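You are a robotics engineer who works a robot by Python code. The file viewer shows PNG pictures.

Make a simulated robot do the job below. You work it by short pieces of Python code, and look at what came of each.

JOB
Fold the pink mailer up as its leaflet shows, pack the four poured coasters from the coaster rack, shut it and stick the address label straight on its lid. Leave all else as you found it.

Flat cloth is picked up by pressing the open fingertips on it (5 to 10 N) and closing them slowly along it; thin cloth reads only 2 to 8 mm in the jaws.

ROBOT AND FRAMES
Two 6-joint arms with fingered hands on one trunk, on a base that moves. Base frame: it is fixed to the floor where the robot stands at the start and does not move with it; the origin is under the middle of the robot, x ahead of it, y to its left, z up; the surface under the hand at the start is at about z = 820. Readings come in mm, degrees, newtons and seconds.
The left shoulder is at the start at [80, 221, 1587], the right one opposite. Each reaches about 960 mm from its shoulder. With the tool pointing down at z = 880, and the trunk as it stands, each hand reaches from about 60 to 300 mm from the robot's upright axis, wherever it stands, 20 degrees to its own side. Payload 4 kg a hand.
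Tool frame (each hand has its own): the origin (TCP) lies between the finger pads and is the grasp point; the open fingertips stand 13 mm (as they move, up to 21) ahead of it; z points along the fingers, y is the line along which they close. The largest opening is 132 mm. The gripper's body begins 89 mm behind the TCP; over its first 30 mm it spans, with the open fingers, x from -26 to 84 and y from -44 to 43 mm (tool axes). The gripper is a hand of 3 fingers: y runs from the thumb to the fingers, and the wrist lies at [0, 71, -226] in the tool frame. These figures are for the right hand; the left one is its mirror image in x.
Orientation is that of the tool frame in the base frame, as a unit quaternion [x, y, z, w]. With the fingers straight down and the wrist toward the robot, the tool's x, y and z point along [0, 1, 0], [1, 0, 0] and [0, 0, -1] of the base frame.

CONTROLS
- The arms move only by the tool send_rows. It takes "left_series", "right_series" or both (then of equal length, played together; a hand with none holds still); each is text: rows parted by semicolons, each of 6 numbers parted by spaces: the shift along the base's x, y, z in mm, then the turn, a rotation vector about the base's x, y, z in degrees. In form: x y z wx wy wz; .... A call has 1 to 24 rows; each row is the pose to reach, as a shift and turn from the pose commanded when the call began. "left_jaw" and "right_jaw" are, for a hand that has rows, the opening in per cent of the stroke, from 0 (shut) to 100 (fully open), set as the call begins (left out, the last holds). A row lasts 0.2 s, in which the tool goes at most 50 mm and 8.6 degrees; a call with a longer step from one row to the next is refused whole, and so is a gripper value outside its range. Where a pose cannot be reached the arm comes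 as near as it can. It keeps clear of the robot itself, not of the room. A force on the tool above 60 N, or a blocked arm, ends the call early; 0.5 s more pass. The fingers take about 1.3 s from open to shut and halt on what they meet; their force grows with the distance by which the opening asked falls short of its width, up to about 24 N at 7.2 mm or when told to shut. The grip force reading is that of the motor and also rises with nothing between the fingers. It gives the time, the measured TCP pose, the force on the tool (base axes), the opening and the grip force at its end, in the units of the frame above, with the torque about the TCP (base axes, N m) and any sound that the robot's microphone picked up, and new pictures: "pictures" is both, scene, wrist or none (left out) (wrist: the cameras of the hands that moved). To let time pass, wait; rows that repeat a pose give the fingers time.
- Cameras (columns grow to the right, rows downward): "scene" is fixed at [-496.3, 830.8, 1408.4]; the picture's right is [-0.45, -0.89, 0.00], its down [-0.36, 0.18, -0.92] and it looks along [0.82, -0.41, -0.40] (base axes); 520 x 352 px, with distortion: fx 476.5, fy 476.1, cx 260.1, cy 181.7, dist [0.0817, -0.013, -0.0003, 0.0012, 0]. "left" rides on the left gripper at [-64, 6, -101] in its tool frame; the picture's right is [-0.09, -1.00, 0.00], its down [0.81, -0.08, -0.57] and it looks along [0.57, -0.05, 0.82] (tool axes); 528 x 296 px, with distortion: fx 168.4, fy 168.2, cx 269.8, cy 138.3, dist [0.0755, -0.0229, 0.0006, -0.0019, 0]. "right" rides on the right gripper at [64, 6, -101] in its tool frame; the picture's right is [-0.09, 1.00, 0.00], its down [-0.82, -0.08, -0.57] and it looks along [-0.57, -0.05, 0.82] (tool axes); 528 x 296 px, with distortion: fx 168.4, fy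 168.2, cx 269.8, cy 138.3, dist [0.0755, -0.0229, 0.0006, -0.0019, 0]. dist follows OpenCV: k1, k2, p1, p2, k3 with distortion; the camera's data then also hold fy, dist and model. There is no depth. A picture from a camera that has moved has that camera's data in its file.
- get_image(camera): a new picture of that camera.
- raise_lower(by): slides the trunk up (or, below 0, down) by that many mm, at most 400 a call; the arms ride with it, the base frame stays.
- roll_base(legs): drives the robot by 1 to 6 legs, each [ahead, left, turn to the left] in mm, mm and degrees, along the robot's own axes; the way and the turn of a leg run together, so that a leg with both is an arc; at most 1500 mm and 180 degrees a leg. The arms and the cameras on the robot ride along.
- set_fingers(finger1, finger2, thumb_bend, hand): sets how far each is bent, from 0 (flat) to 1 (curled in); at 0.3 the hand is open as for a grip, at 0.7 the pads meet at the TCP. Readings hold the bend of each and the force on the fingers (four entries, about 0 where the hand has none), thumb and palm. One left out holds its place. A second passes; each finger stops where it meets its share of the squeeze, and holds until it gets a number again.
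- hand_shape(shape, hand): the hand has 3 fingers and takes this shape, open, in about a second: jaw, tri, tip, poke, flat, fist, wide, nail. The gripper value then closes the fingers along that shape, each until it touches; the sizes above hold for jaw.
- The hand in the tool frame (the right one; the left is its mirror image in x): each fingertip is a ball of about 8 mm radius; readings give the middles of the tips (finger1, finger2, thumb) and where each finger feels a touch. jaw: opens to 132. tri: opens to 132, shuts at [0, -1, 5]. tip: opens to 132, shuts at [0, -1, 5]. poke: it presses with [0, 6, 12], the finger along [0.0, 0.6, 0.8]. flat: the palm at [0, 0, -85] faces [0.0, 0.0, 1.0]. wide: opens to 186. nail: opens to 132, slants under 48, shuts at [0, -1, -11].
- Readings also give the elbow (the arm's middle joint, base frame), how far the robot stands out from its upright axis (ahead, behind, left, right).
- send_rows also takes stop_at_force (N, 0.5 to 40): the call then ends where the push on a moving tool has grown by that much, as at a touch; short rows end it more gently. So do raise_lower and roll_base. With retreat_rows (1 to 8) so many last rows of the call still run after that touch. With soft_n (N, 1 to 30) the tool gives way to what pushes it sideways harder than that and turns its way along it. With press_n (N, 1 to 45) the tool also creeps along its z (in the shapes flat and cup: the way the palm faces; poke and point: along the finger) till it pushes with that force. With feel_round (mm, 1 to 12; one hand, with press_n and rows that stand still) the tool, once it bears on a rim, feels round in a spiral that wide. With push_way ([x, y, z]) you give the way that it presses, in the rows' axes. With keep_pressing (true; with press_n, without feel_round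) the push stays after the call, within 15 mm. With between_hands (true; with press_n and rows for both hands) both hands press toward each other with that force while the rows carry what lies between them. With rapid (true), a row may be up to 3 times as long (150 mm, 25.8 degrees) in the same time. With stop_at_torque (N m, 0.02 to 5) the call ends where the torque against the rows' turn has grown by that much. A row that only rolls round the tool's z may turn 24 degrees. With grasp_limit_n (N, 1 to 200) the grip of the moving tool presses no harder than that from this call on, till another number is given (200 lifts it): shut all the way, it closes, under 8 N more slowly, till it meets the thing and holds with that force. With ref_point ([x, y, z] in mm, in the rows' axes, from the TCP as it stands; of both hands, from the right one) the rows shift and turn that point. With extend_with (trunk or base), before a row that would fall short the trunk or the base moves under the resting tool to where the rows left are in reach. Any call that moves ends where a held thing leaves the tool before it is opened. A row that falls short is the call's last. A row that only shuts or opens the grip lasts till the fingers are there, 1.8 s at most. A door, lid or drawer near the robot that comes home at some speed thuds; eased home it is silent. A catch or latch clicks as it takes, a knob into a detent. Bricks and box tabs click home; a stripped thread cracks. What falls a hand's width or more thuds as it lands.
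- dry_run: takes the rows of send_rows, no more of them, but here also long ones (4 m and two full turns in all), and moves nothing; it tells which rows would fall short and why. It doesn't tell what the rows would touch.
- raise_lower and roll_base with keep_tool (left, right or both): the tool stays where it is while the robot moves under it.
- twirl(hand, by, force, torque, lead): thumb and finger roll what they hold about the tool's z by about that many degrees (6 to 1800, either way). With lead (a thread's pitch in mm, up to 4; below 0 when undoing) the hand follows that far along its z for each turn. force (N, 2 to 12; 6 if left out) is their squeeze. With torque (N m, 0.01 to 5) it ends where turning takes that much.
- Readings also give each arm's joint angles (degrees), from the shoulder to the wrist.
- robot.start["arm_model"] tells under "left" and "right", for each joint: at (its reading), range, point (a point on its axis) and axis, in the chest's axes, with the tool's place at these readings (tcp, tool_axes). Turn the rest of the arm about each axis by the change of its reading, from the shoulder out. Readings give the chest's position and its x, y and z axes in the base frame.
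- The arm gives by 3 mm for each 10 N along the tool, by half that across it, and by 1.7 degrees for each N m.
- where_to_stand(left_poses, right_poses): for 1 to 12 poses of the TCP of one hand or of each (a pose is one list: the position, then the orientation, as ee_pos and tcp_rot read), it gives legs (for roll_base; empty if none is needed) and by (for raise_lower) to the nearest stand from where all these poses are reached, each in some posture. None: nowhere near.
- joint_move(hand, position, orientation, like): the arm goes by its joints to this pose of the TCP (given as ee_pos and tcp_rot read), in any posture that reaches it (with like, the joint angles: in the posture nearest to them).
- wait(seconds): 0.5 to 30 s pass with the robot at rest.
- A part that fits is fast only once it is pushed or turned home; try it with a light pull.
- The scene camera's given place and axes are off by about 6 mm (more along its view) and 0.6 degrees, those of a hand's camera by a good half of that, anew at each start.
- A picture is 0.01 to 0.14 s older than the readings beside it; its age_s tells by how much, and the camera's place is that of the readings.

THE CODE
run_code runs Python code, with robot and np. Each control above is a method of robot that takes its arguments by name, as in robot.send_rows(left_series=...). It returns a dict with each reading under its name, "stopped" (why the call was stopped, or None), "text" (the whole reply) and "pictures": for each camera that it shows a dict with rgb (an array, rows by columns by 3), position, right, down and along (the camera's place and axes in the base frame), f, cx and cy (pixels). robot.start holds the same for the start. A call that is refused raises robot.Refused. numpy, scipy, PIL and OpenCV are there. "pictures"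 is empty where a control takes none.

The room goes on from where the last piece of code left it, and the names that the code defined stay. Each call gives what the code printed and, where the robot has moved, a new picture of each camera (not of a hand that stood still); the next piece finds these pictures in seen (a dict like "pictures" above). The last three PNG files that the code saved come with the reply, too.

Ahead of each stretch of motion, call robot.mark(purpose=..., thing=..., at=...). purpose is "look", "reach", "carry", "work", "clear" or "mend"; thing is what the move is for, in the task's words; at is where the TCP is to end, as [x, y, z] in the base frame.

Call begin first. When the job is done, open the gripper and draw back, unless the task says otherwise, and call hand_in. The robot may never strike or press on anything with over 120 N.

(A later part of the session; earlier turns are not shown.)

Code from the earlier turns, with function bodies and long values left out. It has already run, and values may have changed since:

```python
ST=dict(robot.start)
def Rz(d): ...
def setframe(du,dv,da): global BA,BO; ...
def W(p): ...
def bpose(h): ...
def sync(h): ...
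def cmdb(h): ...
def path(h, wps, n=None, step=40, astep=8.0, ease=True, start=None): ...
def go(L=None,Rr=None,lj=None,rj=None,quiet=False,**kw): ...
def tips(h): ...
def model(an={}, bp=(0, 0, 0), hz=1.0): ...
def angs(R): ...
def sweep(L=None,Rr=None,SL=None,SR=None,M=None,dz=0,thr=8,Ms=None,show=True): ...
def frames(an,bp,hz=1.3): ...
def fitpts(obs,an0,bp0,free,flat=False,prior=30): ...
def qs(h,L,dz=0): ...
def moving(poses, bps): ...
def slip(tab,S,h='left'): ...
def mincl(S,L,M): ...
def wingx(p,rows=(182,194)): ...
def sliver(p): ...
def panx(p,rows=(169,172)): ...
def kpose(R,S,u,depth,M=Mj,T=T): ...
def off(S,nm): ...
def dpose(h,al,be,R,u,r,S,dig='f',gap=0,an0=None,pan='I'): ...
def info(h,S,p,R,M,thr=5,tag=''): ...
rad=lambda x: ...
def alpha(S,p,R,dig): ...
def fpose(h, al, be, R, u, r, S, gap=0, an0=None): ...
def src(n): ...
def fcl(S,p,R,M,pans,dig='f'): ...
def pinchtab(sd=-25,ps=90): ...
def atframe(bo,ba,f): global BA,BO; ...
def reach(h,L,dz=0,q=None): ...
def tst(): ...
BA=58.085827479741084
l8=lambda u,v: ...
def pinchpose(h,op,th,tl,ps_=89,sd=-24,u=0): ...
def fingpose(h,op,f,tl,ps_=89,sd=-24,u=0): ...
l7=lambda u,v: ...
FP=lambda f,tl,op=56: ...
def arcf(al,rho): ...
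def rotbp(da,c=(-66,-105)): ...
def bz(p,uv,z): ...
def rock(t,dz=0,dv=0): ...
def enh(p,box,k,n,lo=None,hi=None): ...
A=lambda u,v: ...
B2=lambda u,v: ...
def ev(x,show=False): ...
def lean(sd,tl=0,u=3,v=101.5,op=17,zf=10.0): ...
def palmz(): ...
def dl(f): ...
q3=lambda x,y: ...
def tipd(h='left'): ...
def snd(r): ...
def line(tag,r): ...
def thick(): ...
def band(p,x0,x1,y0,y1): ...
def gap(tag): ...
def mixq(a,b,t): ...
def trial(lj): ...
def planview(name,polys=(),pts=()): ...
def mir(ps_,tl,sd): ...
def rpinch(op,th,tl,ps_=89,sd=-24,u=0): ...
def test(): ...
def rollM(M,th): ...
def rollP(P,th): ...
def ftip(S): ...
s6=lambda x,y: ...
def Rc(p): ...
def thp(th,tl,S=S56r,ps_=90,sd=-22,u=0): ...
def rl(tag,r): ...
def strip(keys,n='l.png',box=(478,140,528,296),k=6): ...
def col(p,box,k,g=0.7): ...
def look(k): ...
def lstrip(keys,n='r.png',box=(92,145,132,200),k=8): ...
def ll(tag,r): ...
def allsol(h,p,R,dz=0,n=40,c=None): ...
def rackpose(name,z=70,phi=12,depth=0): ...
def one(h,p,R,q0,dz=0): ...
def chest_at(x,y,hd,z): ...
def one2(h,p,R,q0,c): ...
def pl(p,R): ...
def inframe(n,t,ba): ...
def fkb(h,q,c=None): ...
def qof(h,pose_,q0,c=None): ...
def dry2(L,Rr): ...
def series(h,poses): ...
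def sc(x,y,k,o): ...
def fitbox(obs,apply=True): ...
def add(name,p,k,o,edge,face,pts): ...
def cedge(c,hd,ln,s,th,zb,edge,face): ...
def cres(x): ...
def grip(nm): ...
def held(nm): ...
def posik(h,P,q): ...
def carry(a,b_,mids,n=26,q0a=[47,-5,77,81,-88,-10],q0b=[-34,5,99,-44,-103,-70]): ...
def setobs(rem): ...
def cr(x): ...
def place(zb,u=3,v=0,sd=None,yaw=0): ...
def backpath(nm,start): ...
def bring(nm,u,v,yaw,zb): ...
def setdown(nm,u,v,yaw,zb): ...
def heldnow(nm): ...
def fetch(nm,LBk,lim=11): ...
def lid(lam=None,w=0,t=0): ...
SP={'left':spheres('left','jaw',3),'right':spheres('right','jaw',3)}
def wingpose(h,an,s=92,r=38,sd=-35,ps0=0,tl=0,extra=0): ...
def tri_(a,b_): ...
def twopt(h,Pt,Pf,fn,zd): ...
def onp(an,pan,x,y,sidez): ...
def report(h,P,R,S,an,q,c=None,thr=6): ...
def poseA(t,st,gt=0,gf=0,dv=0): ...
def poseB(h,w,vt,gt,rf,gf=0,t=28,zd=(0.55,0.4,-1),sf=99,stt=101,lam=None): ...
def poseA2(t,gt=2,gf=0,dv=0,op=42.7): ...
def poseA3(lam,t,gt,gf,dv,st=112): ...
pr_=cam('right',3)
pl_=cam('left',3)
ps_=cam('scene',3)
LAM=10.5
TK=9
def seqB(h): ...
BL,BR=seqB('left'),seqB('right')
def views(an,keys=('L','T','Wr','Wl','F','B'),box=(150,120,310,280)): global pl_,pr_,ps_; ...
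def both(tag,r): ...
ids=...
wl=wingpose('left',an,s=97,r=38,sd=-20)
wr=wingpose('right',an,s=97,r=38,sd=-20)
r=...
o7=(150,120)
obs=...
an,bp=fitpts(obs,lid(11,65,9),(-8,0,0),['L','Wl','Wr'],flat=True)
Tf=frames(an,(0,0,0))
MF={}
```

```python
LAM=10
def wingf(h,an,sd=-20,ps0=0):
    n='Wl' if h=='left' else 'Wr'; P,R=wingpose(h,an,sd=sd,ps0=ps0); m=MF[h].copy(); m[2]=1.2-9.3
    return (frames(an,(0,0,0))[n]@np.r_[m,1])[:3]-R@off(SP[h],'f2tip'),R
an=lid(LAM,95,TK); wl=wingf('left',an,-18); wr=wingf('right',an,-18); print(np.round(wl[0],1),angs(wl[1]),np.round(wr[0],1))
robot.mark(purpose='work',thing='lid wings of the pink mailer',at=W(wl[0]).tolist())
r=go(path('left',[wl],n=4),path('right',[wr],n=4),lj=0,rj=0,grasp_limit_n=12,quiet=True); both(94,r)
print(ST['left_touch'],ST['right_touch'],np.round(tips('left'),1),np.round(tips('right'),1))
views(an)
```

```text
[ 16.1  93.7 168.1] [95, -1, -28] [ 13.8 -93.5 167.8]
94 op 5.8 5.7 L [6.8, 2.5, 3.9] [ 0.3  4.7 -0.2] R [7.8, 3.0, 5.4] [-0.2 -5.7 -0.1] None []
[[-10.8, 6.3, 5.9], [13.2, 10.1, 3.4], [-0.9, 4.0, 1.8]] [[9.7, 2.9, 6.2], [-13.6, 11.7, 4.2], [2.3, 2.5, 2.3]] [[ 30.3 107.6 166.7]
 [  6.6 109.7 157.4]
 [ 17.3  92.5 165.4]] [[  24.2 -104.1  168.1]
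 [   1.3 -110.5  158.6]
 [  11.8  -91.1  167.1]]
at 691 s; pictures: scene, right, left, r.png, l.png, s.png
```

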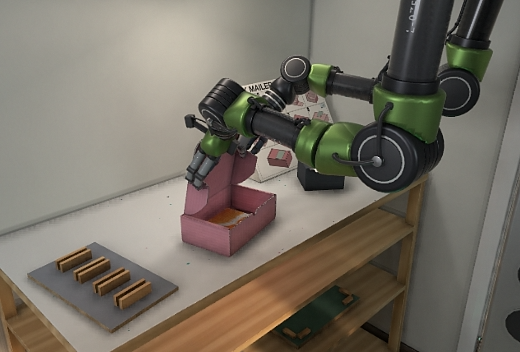

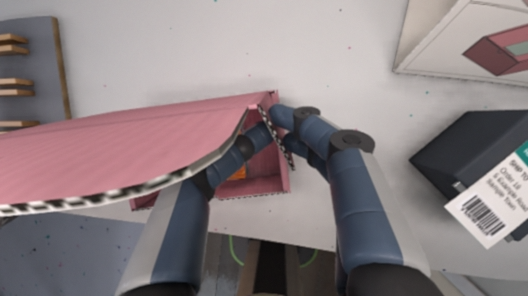

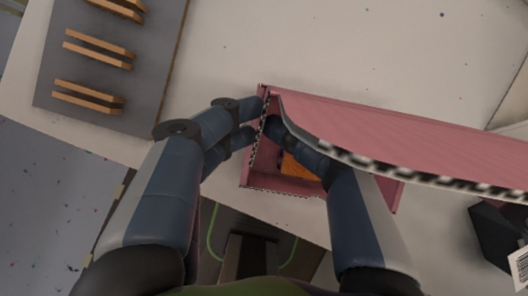

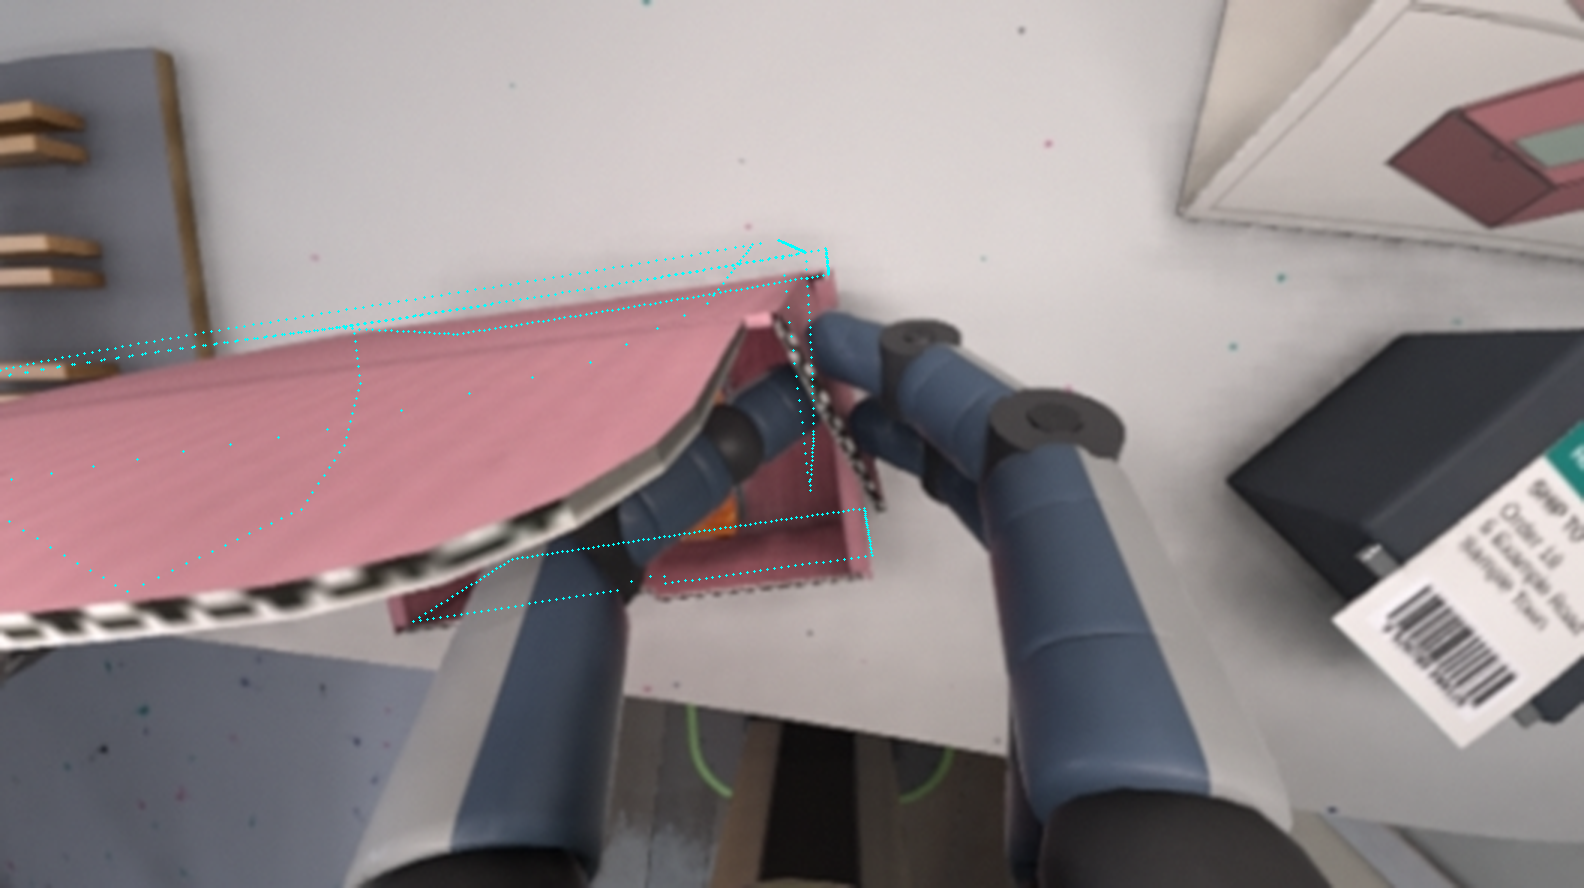

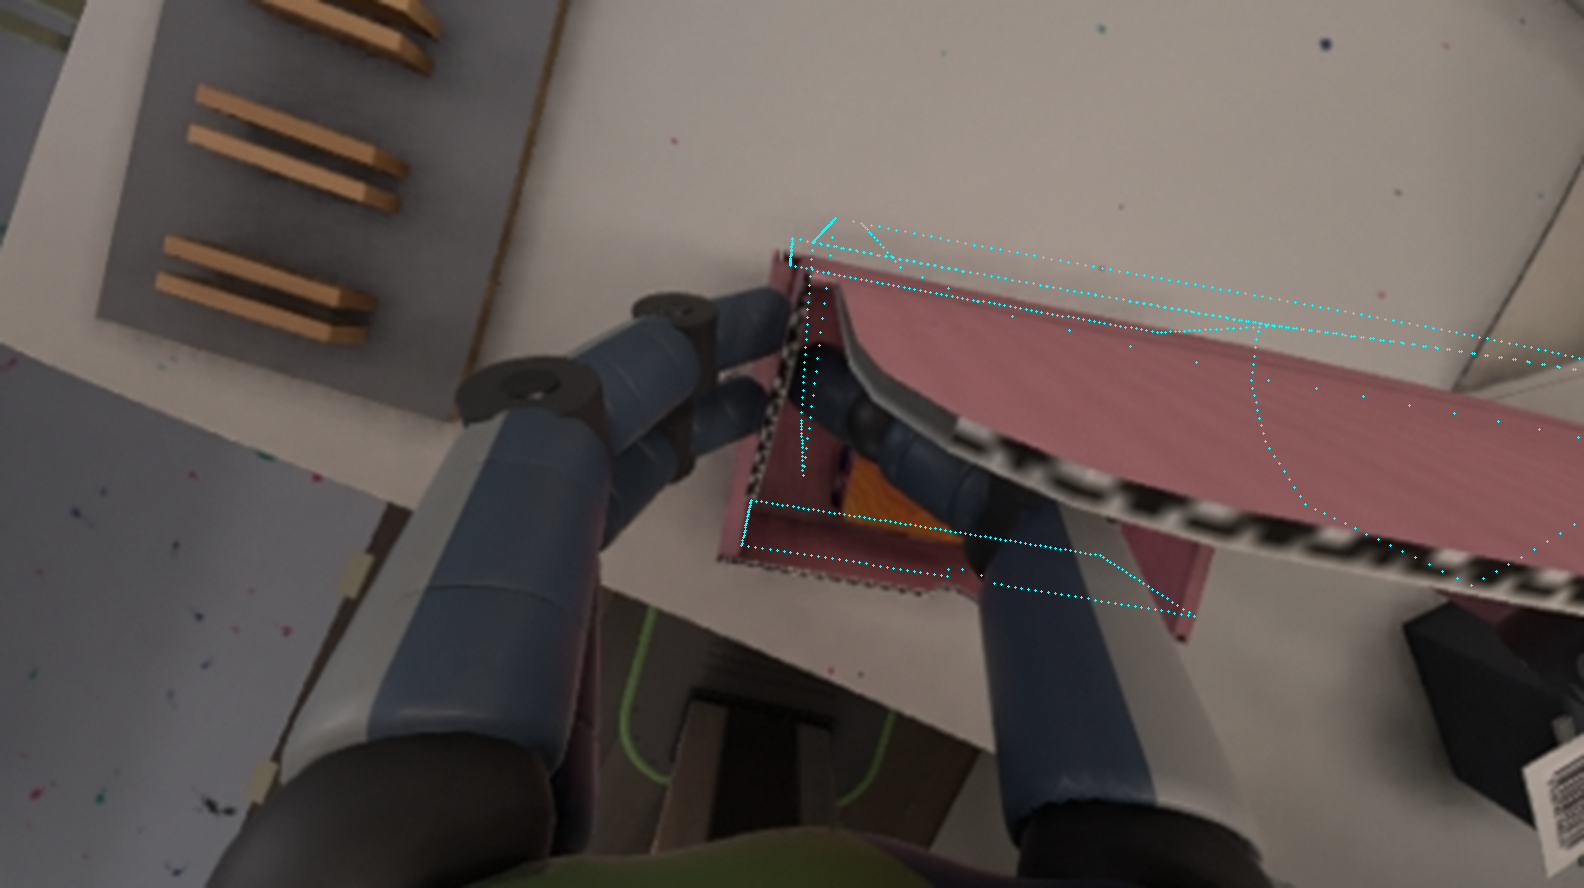

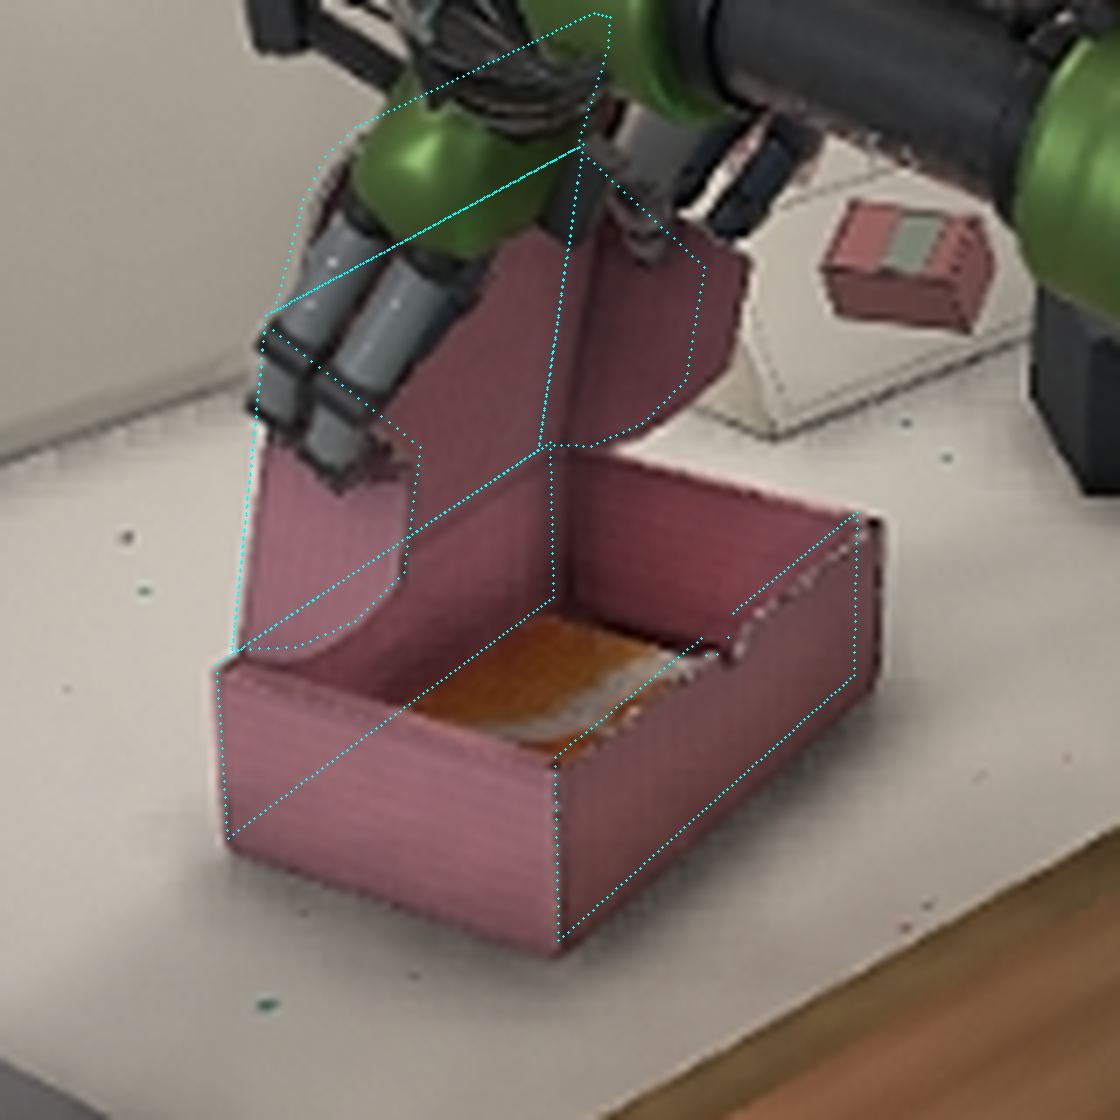

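```python
obs=[(ps_,sc(556,958,7,o7),'base',-66.6,109),(ps_,sc(228,850,7,o7),'base',66.6,109),(ps_,sc(878,686,7,o7),'base',-66.6,-109),(ps_,sc(556,766,7,o7),'F',-134.8,106),
 (pr_,q3(866,574),'F',-134.8,-106),(pr_,q3(770,318),'L',263.2,-96.6),(pr_,q3(882,510),'Wr',237,-156.3),(pr_,q3(402,628),'F',-134.8,106),(ps_,sc(748,262,7,o7),'Wr',237,-156.3),
 (pl_,q3(724,558),'F',-134.8,106),(pl_,q3(810,278),'L',263.2,96.6),(pl_,q3(752,500),'Wl',237,156.3),(pl_,q3(1183,638),'F',-134.8,-106)]
an,bp=fitpts(obs,lid(11,80,9),(-8,0,0),['L','Wl','Wr'],flat=True)
setframe(*bp[:3]); Tf=frames(an,(0,0,0))
for h,n in(('left','Wl'),('right','Wr')):
    tp=tips(h); mm=np.array([(np.linalg.inv(Tf[n])@np.r_[t,1])[:3] for t in tp]); print(h,np.round(tp,1).tolist(),np.round(mm-[133.7,96.6*np.sign(mm[0,1]),1.2],1).tolist(),angs(bpose(h)[1]),np.round(bpose(h)[0]-cmdb(h)[0],1))
```

```text
bp [-6.7  3.8 -0.7] {'F': 90, 'B': 90, 'L': 12.2, 'EFl': 90, 'EBl': 90, 'EFr': 90, 'EBr': 90, 'Sl': 90, 'Il': 180, 'Sr': 90, 'Ir': 180, 'T': 9, 'Wl': 87.6, 'Wr': 74.0} err [0.4 0.  1.2 0.6 0.  0.6 1.3 2.1 0.4 1.3 1.4 0.1 2.3]
left [[35.7, 104.3, 166.7], [11.9, 106.0, 157.4], [22.8, 89.1, 165.4]] [[102.6, 9.8, -7.1], [98.6, 35.0, -7.8], [104.1, 22.0, 8.6]] [96, -1, -28] [ 1.   0.7 -1.2]
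right [[32.2, -107.5, 168.1], [9.5, -114.2, 158.6], [19.7, -94.7, 167.1]] [[104.7, -15.1, -6.9], [100.3, -40.2, -6.6], [106.4, -23.6, 8.9]] [-94, -1, 28] [-2.1 -0.9  0. ]
at 691 s; pictures: none, as the robot has not moved
```

```python
def rigid(h,an0,an1,pose0,bp1=(0,0,0)):
    n='Wl' if h=='left' else 'Wr'; D=frames(an1,bp1)[n]@np.linalg.inv(frames(an0,(0,0,0))[n]); return (D@np.r_[pose0[0],1])[:3],D[:3,:3]@pose0[1]
anB=dict(an); an2=dict(an); an2.update(Wl=94.5,Wr=94.5)
c0={h:cmdb(h) for h in('left','right')}
def mixan(a,b_,t): return {k:a[k]+(b_[k]-a[k])*t for k in a}
LL=[rigid('left',anB,mixan(anB,an2,t),c0['left']) for t in(.25,.5,.75,1)]; RR_=[rigid('right',anB,mixan(anB,an2,t),c0['right']) for t in(.25,.5,.75,1)]
an3=dict(an2); an3.update(L=52,Wl=92,Wr=92)
L3=[rigid('left',anB,mixan(an2,an3,t),c0['left']) for t in np.linspace(0,1,9)[1:]]; R3=[rigid('right',anB,mixan(an2,an3,t),c0['right']) for t in np.linspace(0,1,9)[1:]]
sweep(LL+L3,RR_+R3,SP['left'],SP['right'],None,Ms=[{k:v for k,v in model(a).items() if k[0]!='W'} for a in [mixan(anB,an2,t) for t in(.25,.5,.75,1)]+[mixan(an2,an3,t) for t in np.linspace(0,1,9)[1:]]],thr=5); print(dry2(LL+L3,RR_+R3))
r=go(LL,RR_,quiet=True); both('sq',r); views(an2)
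```

```text
12 rows {'l f1tip-L': (2.2, 8), 'r th1-T': (-0.9, 3), 'r th2-L': (4.4, 3), 'r th2-T': (2.1, 3)}
  end q {'left': [-17, -19, 85, 130, -19, -23], 'right': [-26, -14, 79, 149, -21, -33]}
['every row is in reach']
sq op 5.3 6.0 L [7.4, 3.2, 5.8] [-0.3  4.6 -0.4] R [8.0, 2.8, 5.5] [-0.2 -4.9  0.5] None []
at 693 s; pictures: scene, right, left, r.png, l.png, s.png
```

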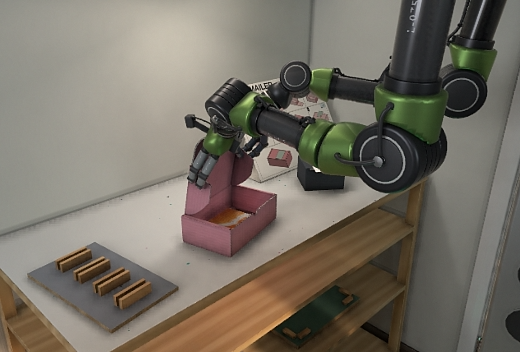

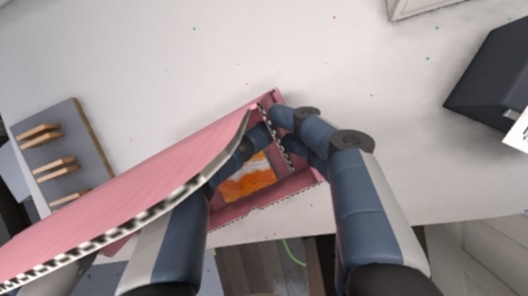

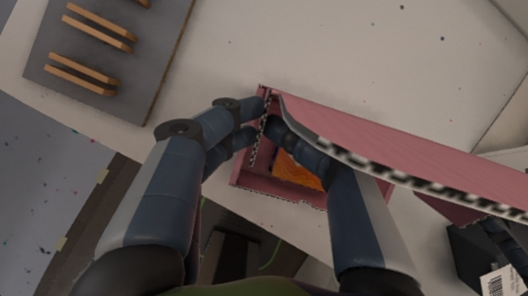

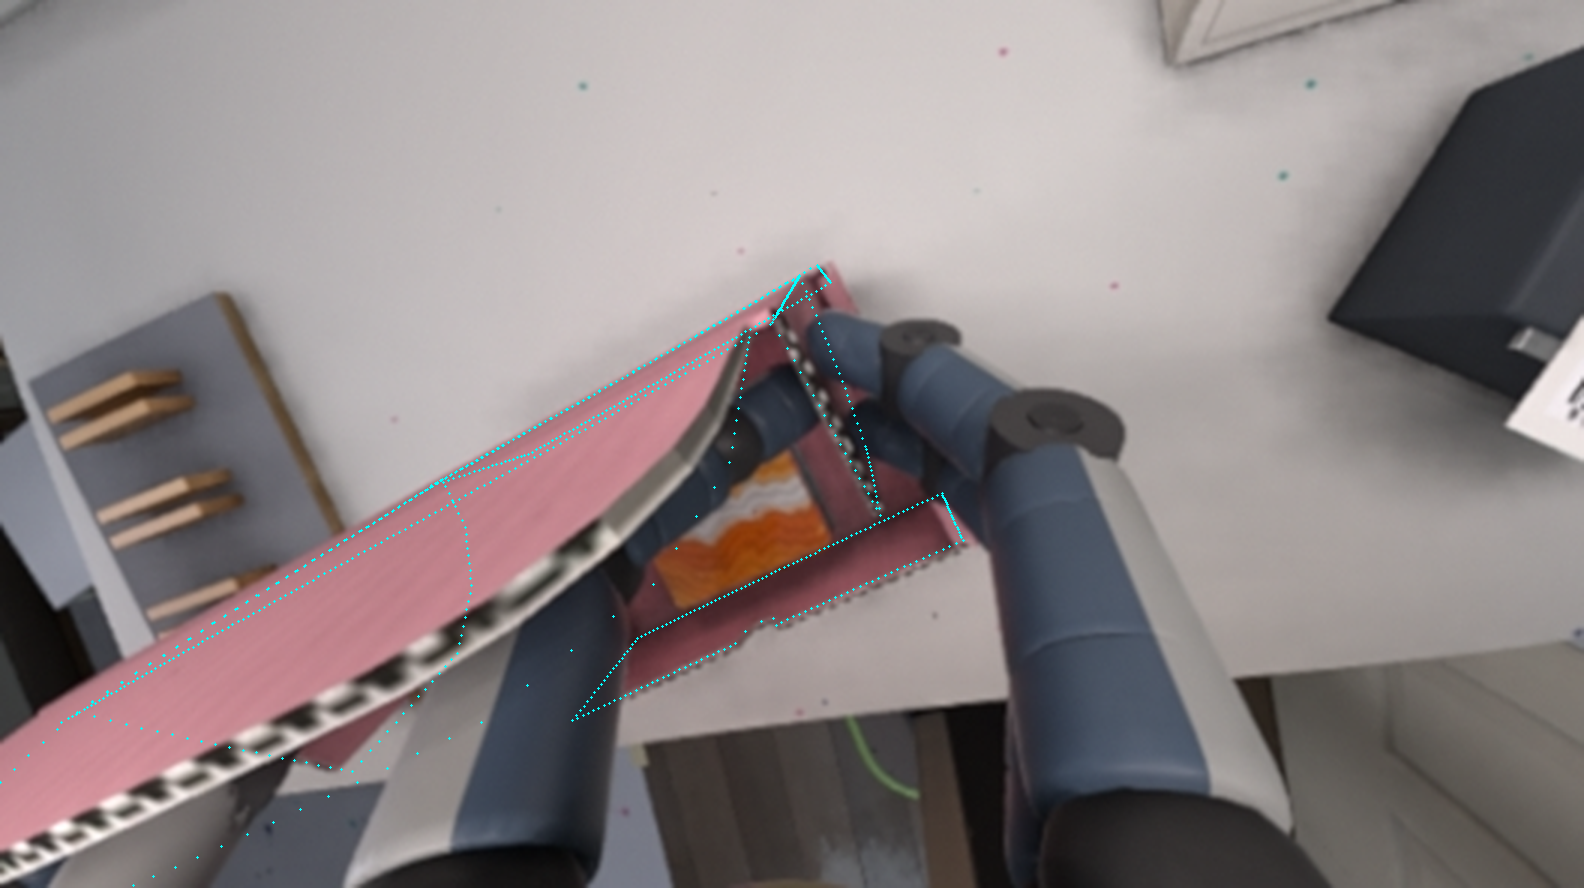

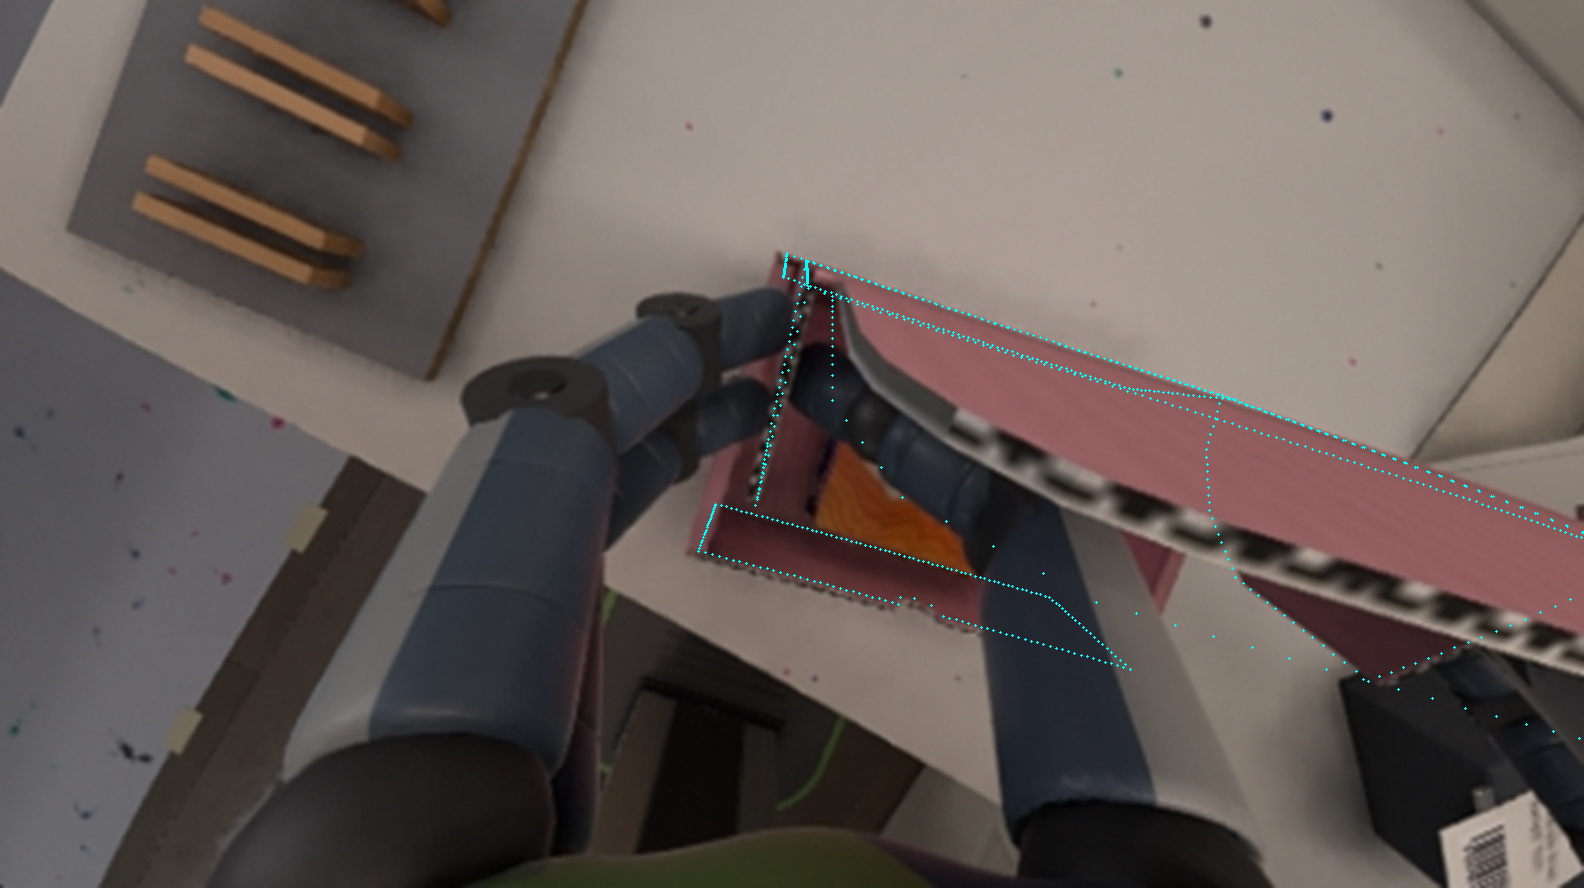

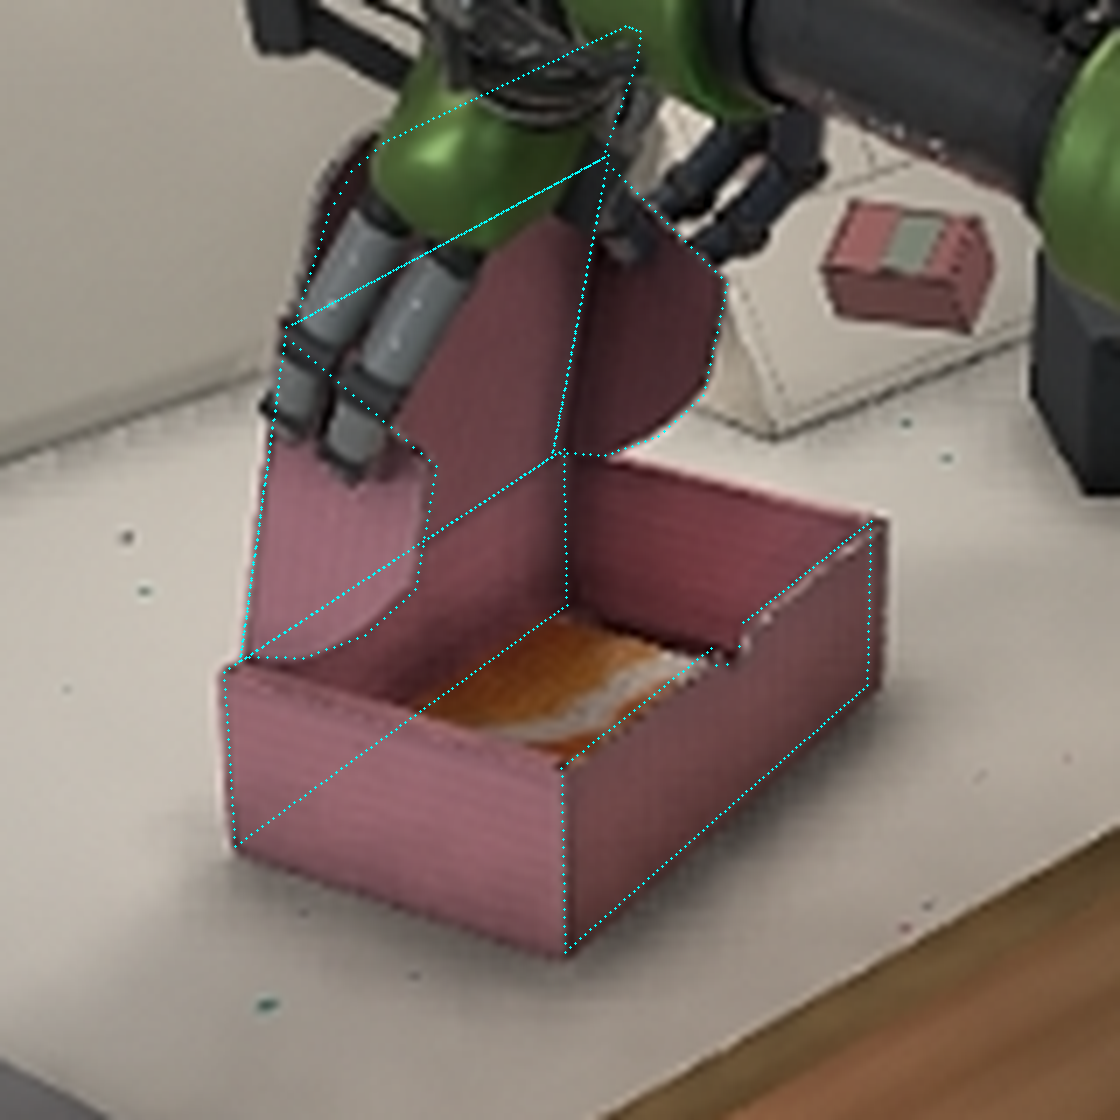

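```python
an3=dict(an2); an3.update(L=57,Wl=92.5,Wr=92.5)
ts=np.linspace(0,1,13)[1:]
L3=[rigid('left',anB,mixan(an2,an3,t),c0['left']) for t in ts]; R3=[rigid('right',anB,mixan(an2,an3,t),c0['right']) for t in ts]
sweep(L3,R3,SP['left'],SP['right'],None,Ms=[{k:v for k,v in model(mixan(an2,an3,t)).items() if k[0] not in 'WTL'} for t in ts],thr=8); t=dry2(L3,R3); print(t); print(qs('left',L3[1::2])); print(qs('right',R3[1::2]))
robot.mark(purpose='work',thing='lid of the pink mailer',at=W(L3[-1][0]).tolist())
if t[0].startswith('every'):
    r=go(L3[:7],R3[:7],quiet=True); both('38',r); ank=mixan(an2,an3,ts[6])
    if not r['stopped'] and max(abs(np.array(ST['left_force'][2:]+ST['right_force'][2:])))<6:
        r=go(L3[7:],R3[7:],quiet=True); both('57',r); ank=an3
    views(ank)
```

```text
12 rows {'r J5': (3.2, 11), 'l J5': (15.0, 11)}
  end q {'left': [-18, -18, 78, 149, -25, -45], 'right': [-27, -12, 72, 161, -30, -47]}
['every row is in reach']
[[-10, -10, 103, 34, -48, 92], [-11, -15, 102, 38, -37, 83], [-13, -18, 99, 49, -26, 68], [-15, -20, 94, 74, -18, 38], [-17, -20, 87, 119, -17, -11], [-18, -18, 78, 149, -25, -45]]
[[-20, -5, 97, 28, -41, 105], [-21, -9, 97, 34, -30, 95], [-23, -12, 94, 49, -19, 77], [-24, -14, 89, 92, -12, 30], [-26, -14, 82, 143, -18, -25], [-27, -12, 72, 161, -30, -47]]
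38 op 4.7 5.5 L [7.9, 2.6, 5.3] [-0.6  5.1  2.1] R [8.2, 2.4, 6.7] [-1.4 -3.7  2.1] None []
57 op 4.7 5.3 L [8.1, 2.5, 6.2] [-0.5  5.1 -0.7] R [8.2, 2.2, 6.4] [ 0.6 -3.6  1.6] None []
at 696 s; pictures: scene, right, left, r.png, l.png, s.png
```

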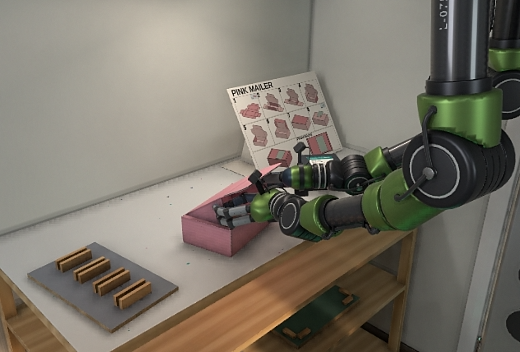

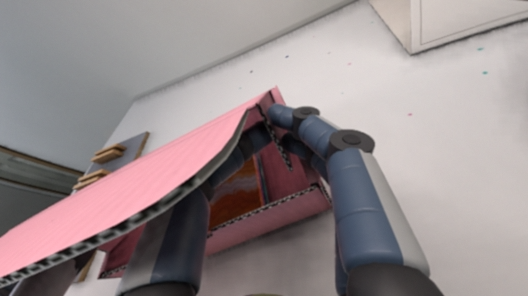

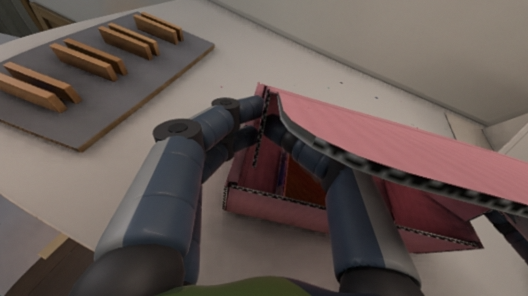

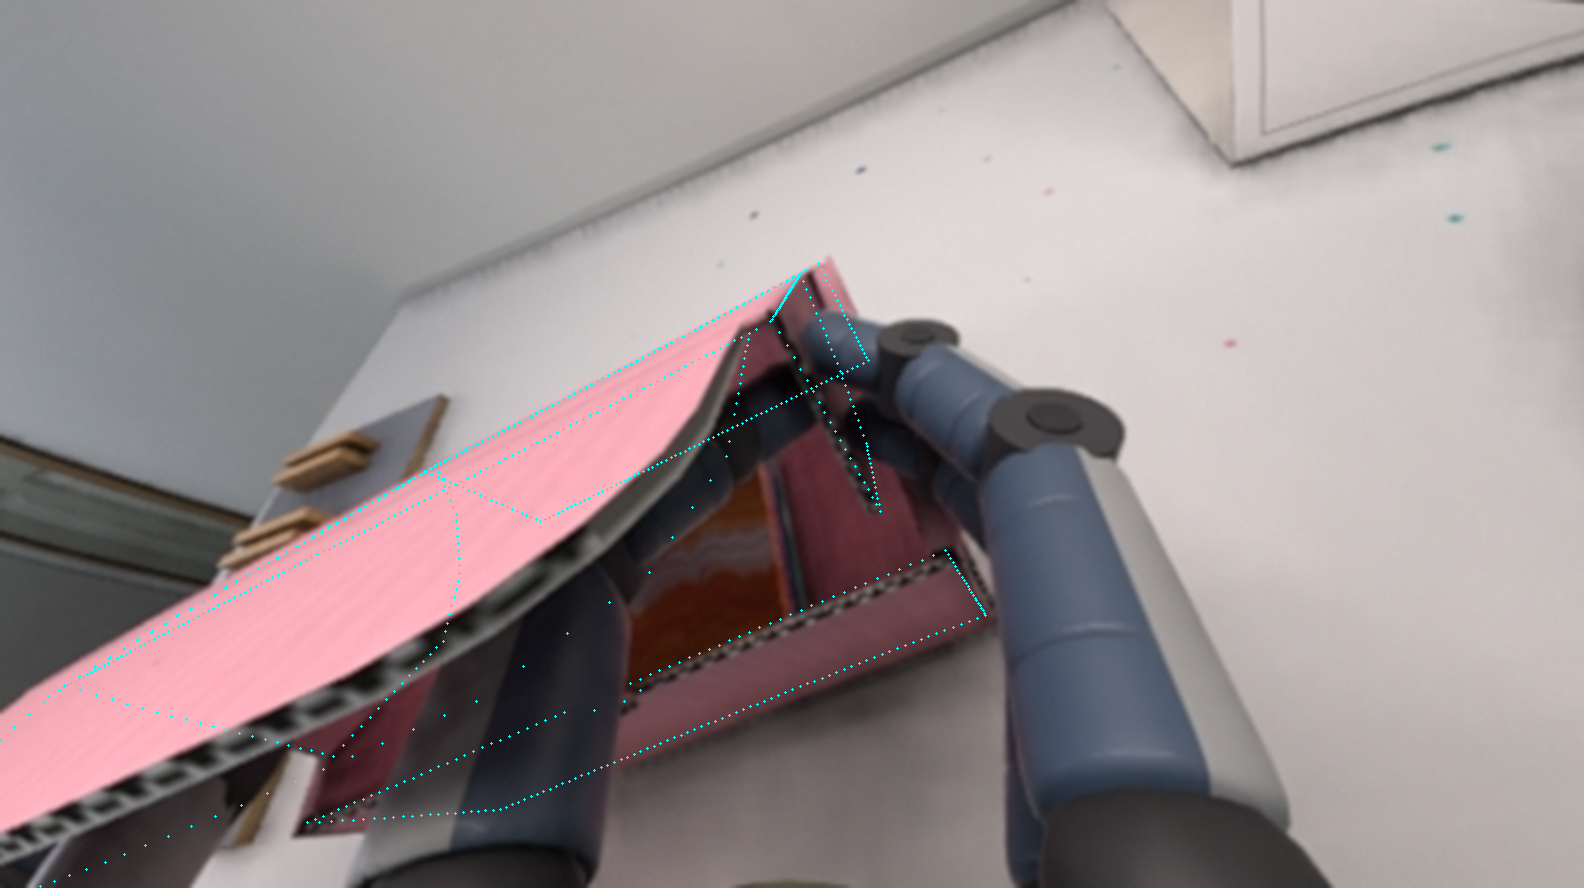

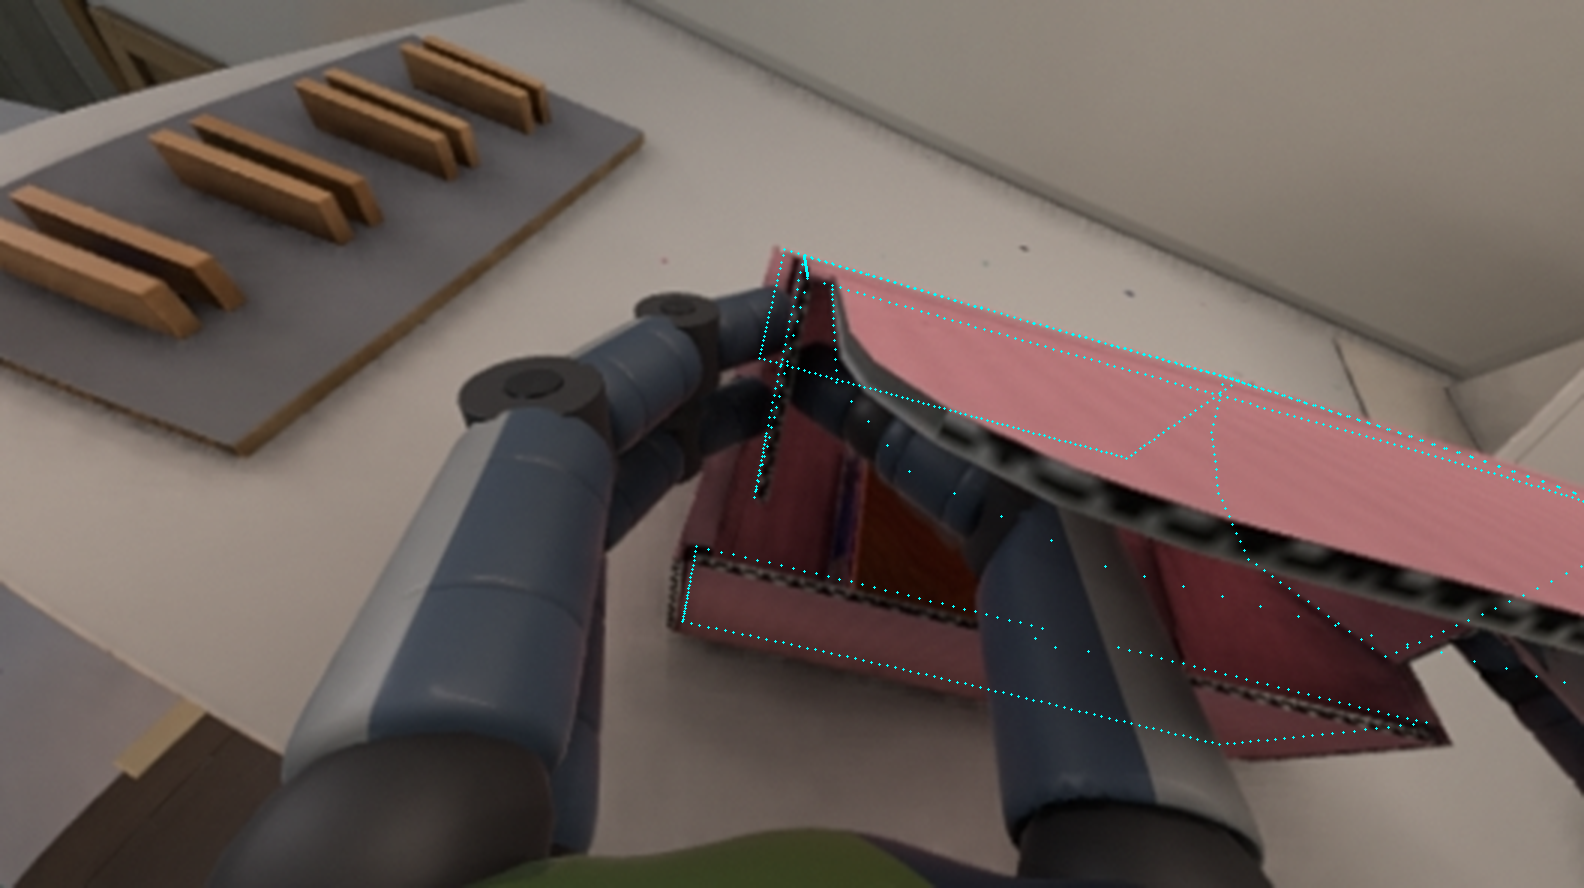

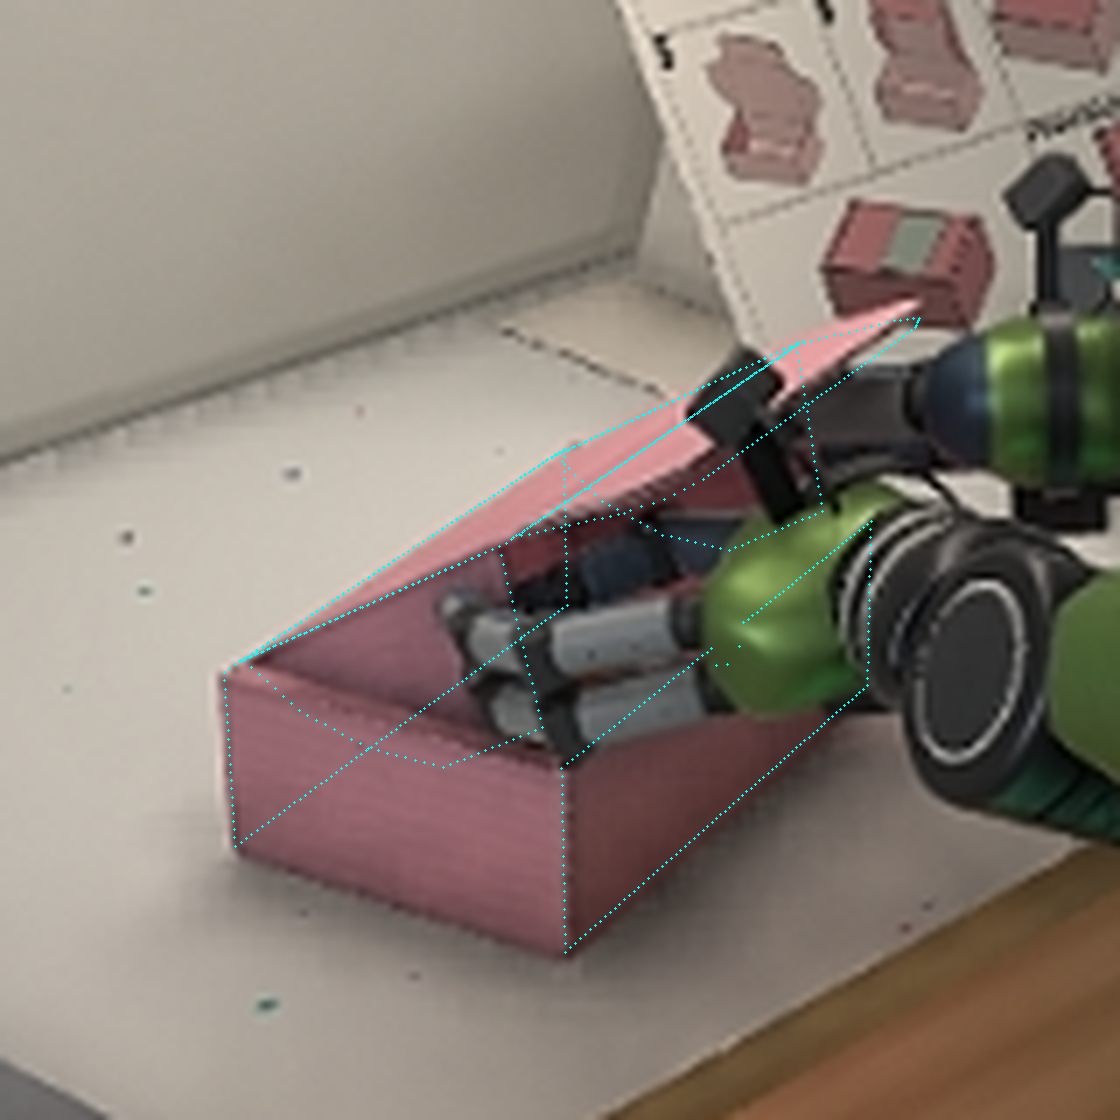

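```python
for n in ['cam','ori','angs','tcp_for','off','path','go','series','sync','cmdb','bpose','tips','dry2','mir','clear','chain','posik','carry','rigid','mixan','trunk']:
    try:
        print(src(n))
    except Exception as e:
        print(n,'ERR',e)
views(an3)
```

```text
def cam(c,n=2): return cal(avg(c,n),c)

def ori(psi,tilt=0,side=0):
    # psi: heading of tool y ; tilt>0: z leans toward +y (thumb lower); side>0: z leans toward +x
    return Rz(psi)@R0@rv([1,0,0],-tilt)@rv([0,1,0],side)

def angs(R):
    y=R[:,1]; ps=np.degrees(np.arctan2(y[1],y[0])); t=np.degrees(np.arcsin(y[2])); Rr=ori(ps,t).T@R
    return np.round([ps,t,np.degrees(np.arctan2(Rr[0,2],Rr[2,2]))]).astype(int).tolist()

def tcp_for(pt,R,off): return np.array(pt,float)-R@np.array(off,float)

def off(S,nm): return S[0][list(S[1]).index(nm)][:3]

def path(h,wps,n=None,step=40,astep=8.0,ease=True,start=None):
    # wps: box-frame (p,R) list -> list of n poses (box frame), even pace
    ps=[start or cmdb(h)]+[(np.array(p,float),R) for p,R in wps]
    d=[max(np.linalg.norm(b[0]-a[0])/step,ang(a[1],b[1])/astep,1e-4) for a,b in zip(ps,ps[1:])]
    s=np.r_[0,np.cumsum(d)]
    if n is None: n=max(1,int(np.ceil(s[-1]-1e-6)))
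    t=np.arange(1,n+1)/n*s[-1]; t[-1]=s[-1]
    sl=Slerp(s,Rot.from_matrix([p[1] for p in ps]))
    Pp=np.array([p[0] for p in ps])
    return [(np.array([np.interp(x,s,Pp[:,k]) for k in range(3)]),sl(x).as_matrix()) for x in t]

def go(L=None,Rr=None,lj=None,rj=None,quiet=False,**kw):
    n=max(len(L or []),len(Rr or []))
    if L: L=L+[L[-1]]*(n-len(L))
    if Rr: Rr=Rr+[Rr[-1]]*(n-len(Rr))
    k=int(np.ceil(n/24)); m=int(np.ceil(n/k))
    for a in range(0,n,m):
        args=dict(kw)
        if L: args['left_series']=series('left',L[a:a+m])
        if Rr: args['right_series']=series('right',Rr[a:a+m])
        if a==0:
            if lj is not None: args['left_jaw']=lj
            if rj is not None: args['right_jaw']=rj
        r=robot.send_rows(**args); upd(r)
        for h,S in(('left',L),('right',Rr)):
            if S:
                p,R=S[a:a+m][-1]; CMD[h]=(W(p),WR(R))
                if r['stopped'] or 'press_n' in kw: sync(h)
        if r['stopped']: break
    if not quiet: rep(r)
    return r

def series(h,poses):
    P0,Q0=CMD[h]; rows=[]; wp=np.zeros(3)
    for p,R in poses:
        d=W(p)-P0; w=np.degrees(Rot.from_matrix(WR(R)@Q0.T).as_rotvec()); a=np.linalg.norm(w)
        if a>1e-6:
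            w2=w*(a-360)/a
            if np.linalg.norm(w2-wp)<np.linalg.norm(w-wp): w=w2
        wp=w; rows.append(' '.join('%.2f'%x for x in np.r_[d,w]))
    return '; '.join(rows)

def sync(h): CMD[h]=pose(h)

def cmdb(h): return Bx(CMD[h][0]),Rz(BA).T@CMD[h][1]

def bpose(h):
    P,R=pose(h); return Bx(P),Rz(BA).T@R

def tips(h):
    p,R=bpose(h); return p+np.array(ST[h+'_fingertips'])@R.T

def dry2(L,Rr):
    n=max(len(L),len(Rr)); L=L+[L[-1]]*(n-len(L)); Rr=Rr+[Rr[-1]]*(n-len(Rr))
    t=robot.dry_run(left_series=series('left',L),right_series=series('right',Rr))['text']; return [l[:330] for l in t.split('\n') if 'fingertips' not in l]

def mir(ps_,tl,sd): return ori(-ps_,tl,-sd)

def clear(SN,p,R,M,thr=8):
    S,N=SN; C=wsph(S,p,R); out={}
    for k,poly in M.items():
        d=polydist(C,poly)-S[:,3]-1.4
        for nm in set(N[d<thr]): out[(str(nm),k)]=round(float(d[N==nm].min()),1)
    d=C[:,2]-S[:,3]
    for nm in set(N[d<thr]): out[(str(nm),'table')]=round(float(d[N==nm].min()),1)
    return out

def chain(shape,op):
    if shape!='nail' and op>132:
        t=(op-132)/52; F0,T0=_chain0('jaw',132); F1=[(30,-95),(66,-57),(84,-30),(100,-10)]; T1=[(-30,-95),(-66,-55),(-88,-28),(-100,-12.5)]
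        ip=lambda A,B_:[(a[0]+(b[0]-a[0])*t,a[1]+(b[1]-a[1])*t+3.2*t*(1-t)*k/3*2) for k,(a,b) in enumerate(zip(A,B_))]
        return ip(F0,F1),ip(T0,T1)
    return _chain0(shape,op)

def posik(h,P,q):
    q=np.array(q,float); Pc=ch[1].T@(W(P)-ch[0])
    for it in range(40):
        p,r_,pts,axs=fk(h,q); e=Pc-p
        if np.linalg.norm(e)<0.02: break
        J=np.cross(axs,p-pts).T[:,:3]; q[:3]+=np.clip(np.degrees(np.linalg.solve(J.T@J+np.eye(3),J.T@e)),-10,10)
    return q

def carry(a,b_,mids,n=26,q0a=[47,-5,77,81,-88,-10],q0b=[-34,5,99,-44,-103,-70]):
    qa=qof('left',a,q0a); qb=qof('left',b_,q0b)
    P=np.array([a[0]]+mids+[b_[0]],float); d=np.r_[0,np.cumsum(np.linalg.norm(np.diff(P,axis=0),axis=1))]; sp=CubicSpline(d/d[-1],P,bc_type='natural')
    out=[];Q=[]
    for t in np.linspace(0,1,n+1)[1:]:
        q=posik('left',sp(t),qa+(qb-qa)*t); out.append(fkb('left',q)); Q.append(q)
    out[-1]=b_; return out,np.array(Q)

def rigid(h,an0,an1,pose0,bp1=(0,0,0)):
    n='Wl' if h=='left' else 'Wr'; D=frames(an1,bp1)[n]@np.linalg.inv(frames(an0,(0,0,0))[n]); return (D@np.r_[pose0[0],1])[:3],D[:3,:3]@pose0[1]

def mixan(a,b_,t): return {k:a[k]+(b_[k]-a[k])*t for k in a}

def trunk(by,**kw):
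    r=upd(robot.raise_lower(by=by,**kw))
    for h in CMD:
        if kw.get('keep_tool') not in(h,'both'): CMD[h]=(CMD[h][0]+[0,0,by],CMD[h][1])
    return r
at 696 s; pictures: r.png, l.png, s.png
```

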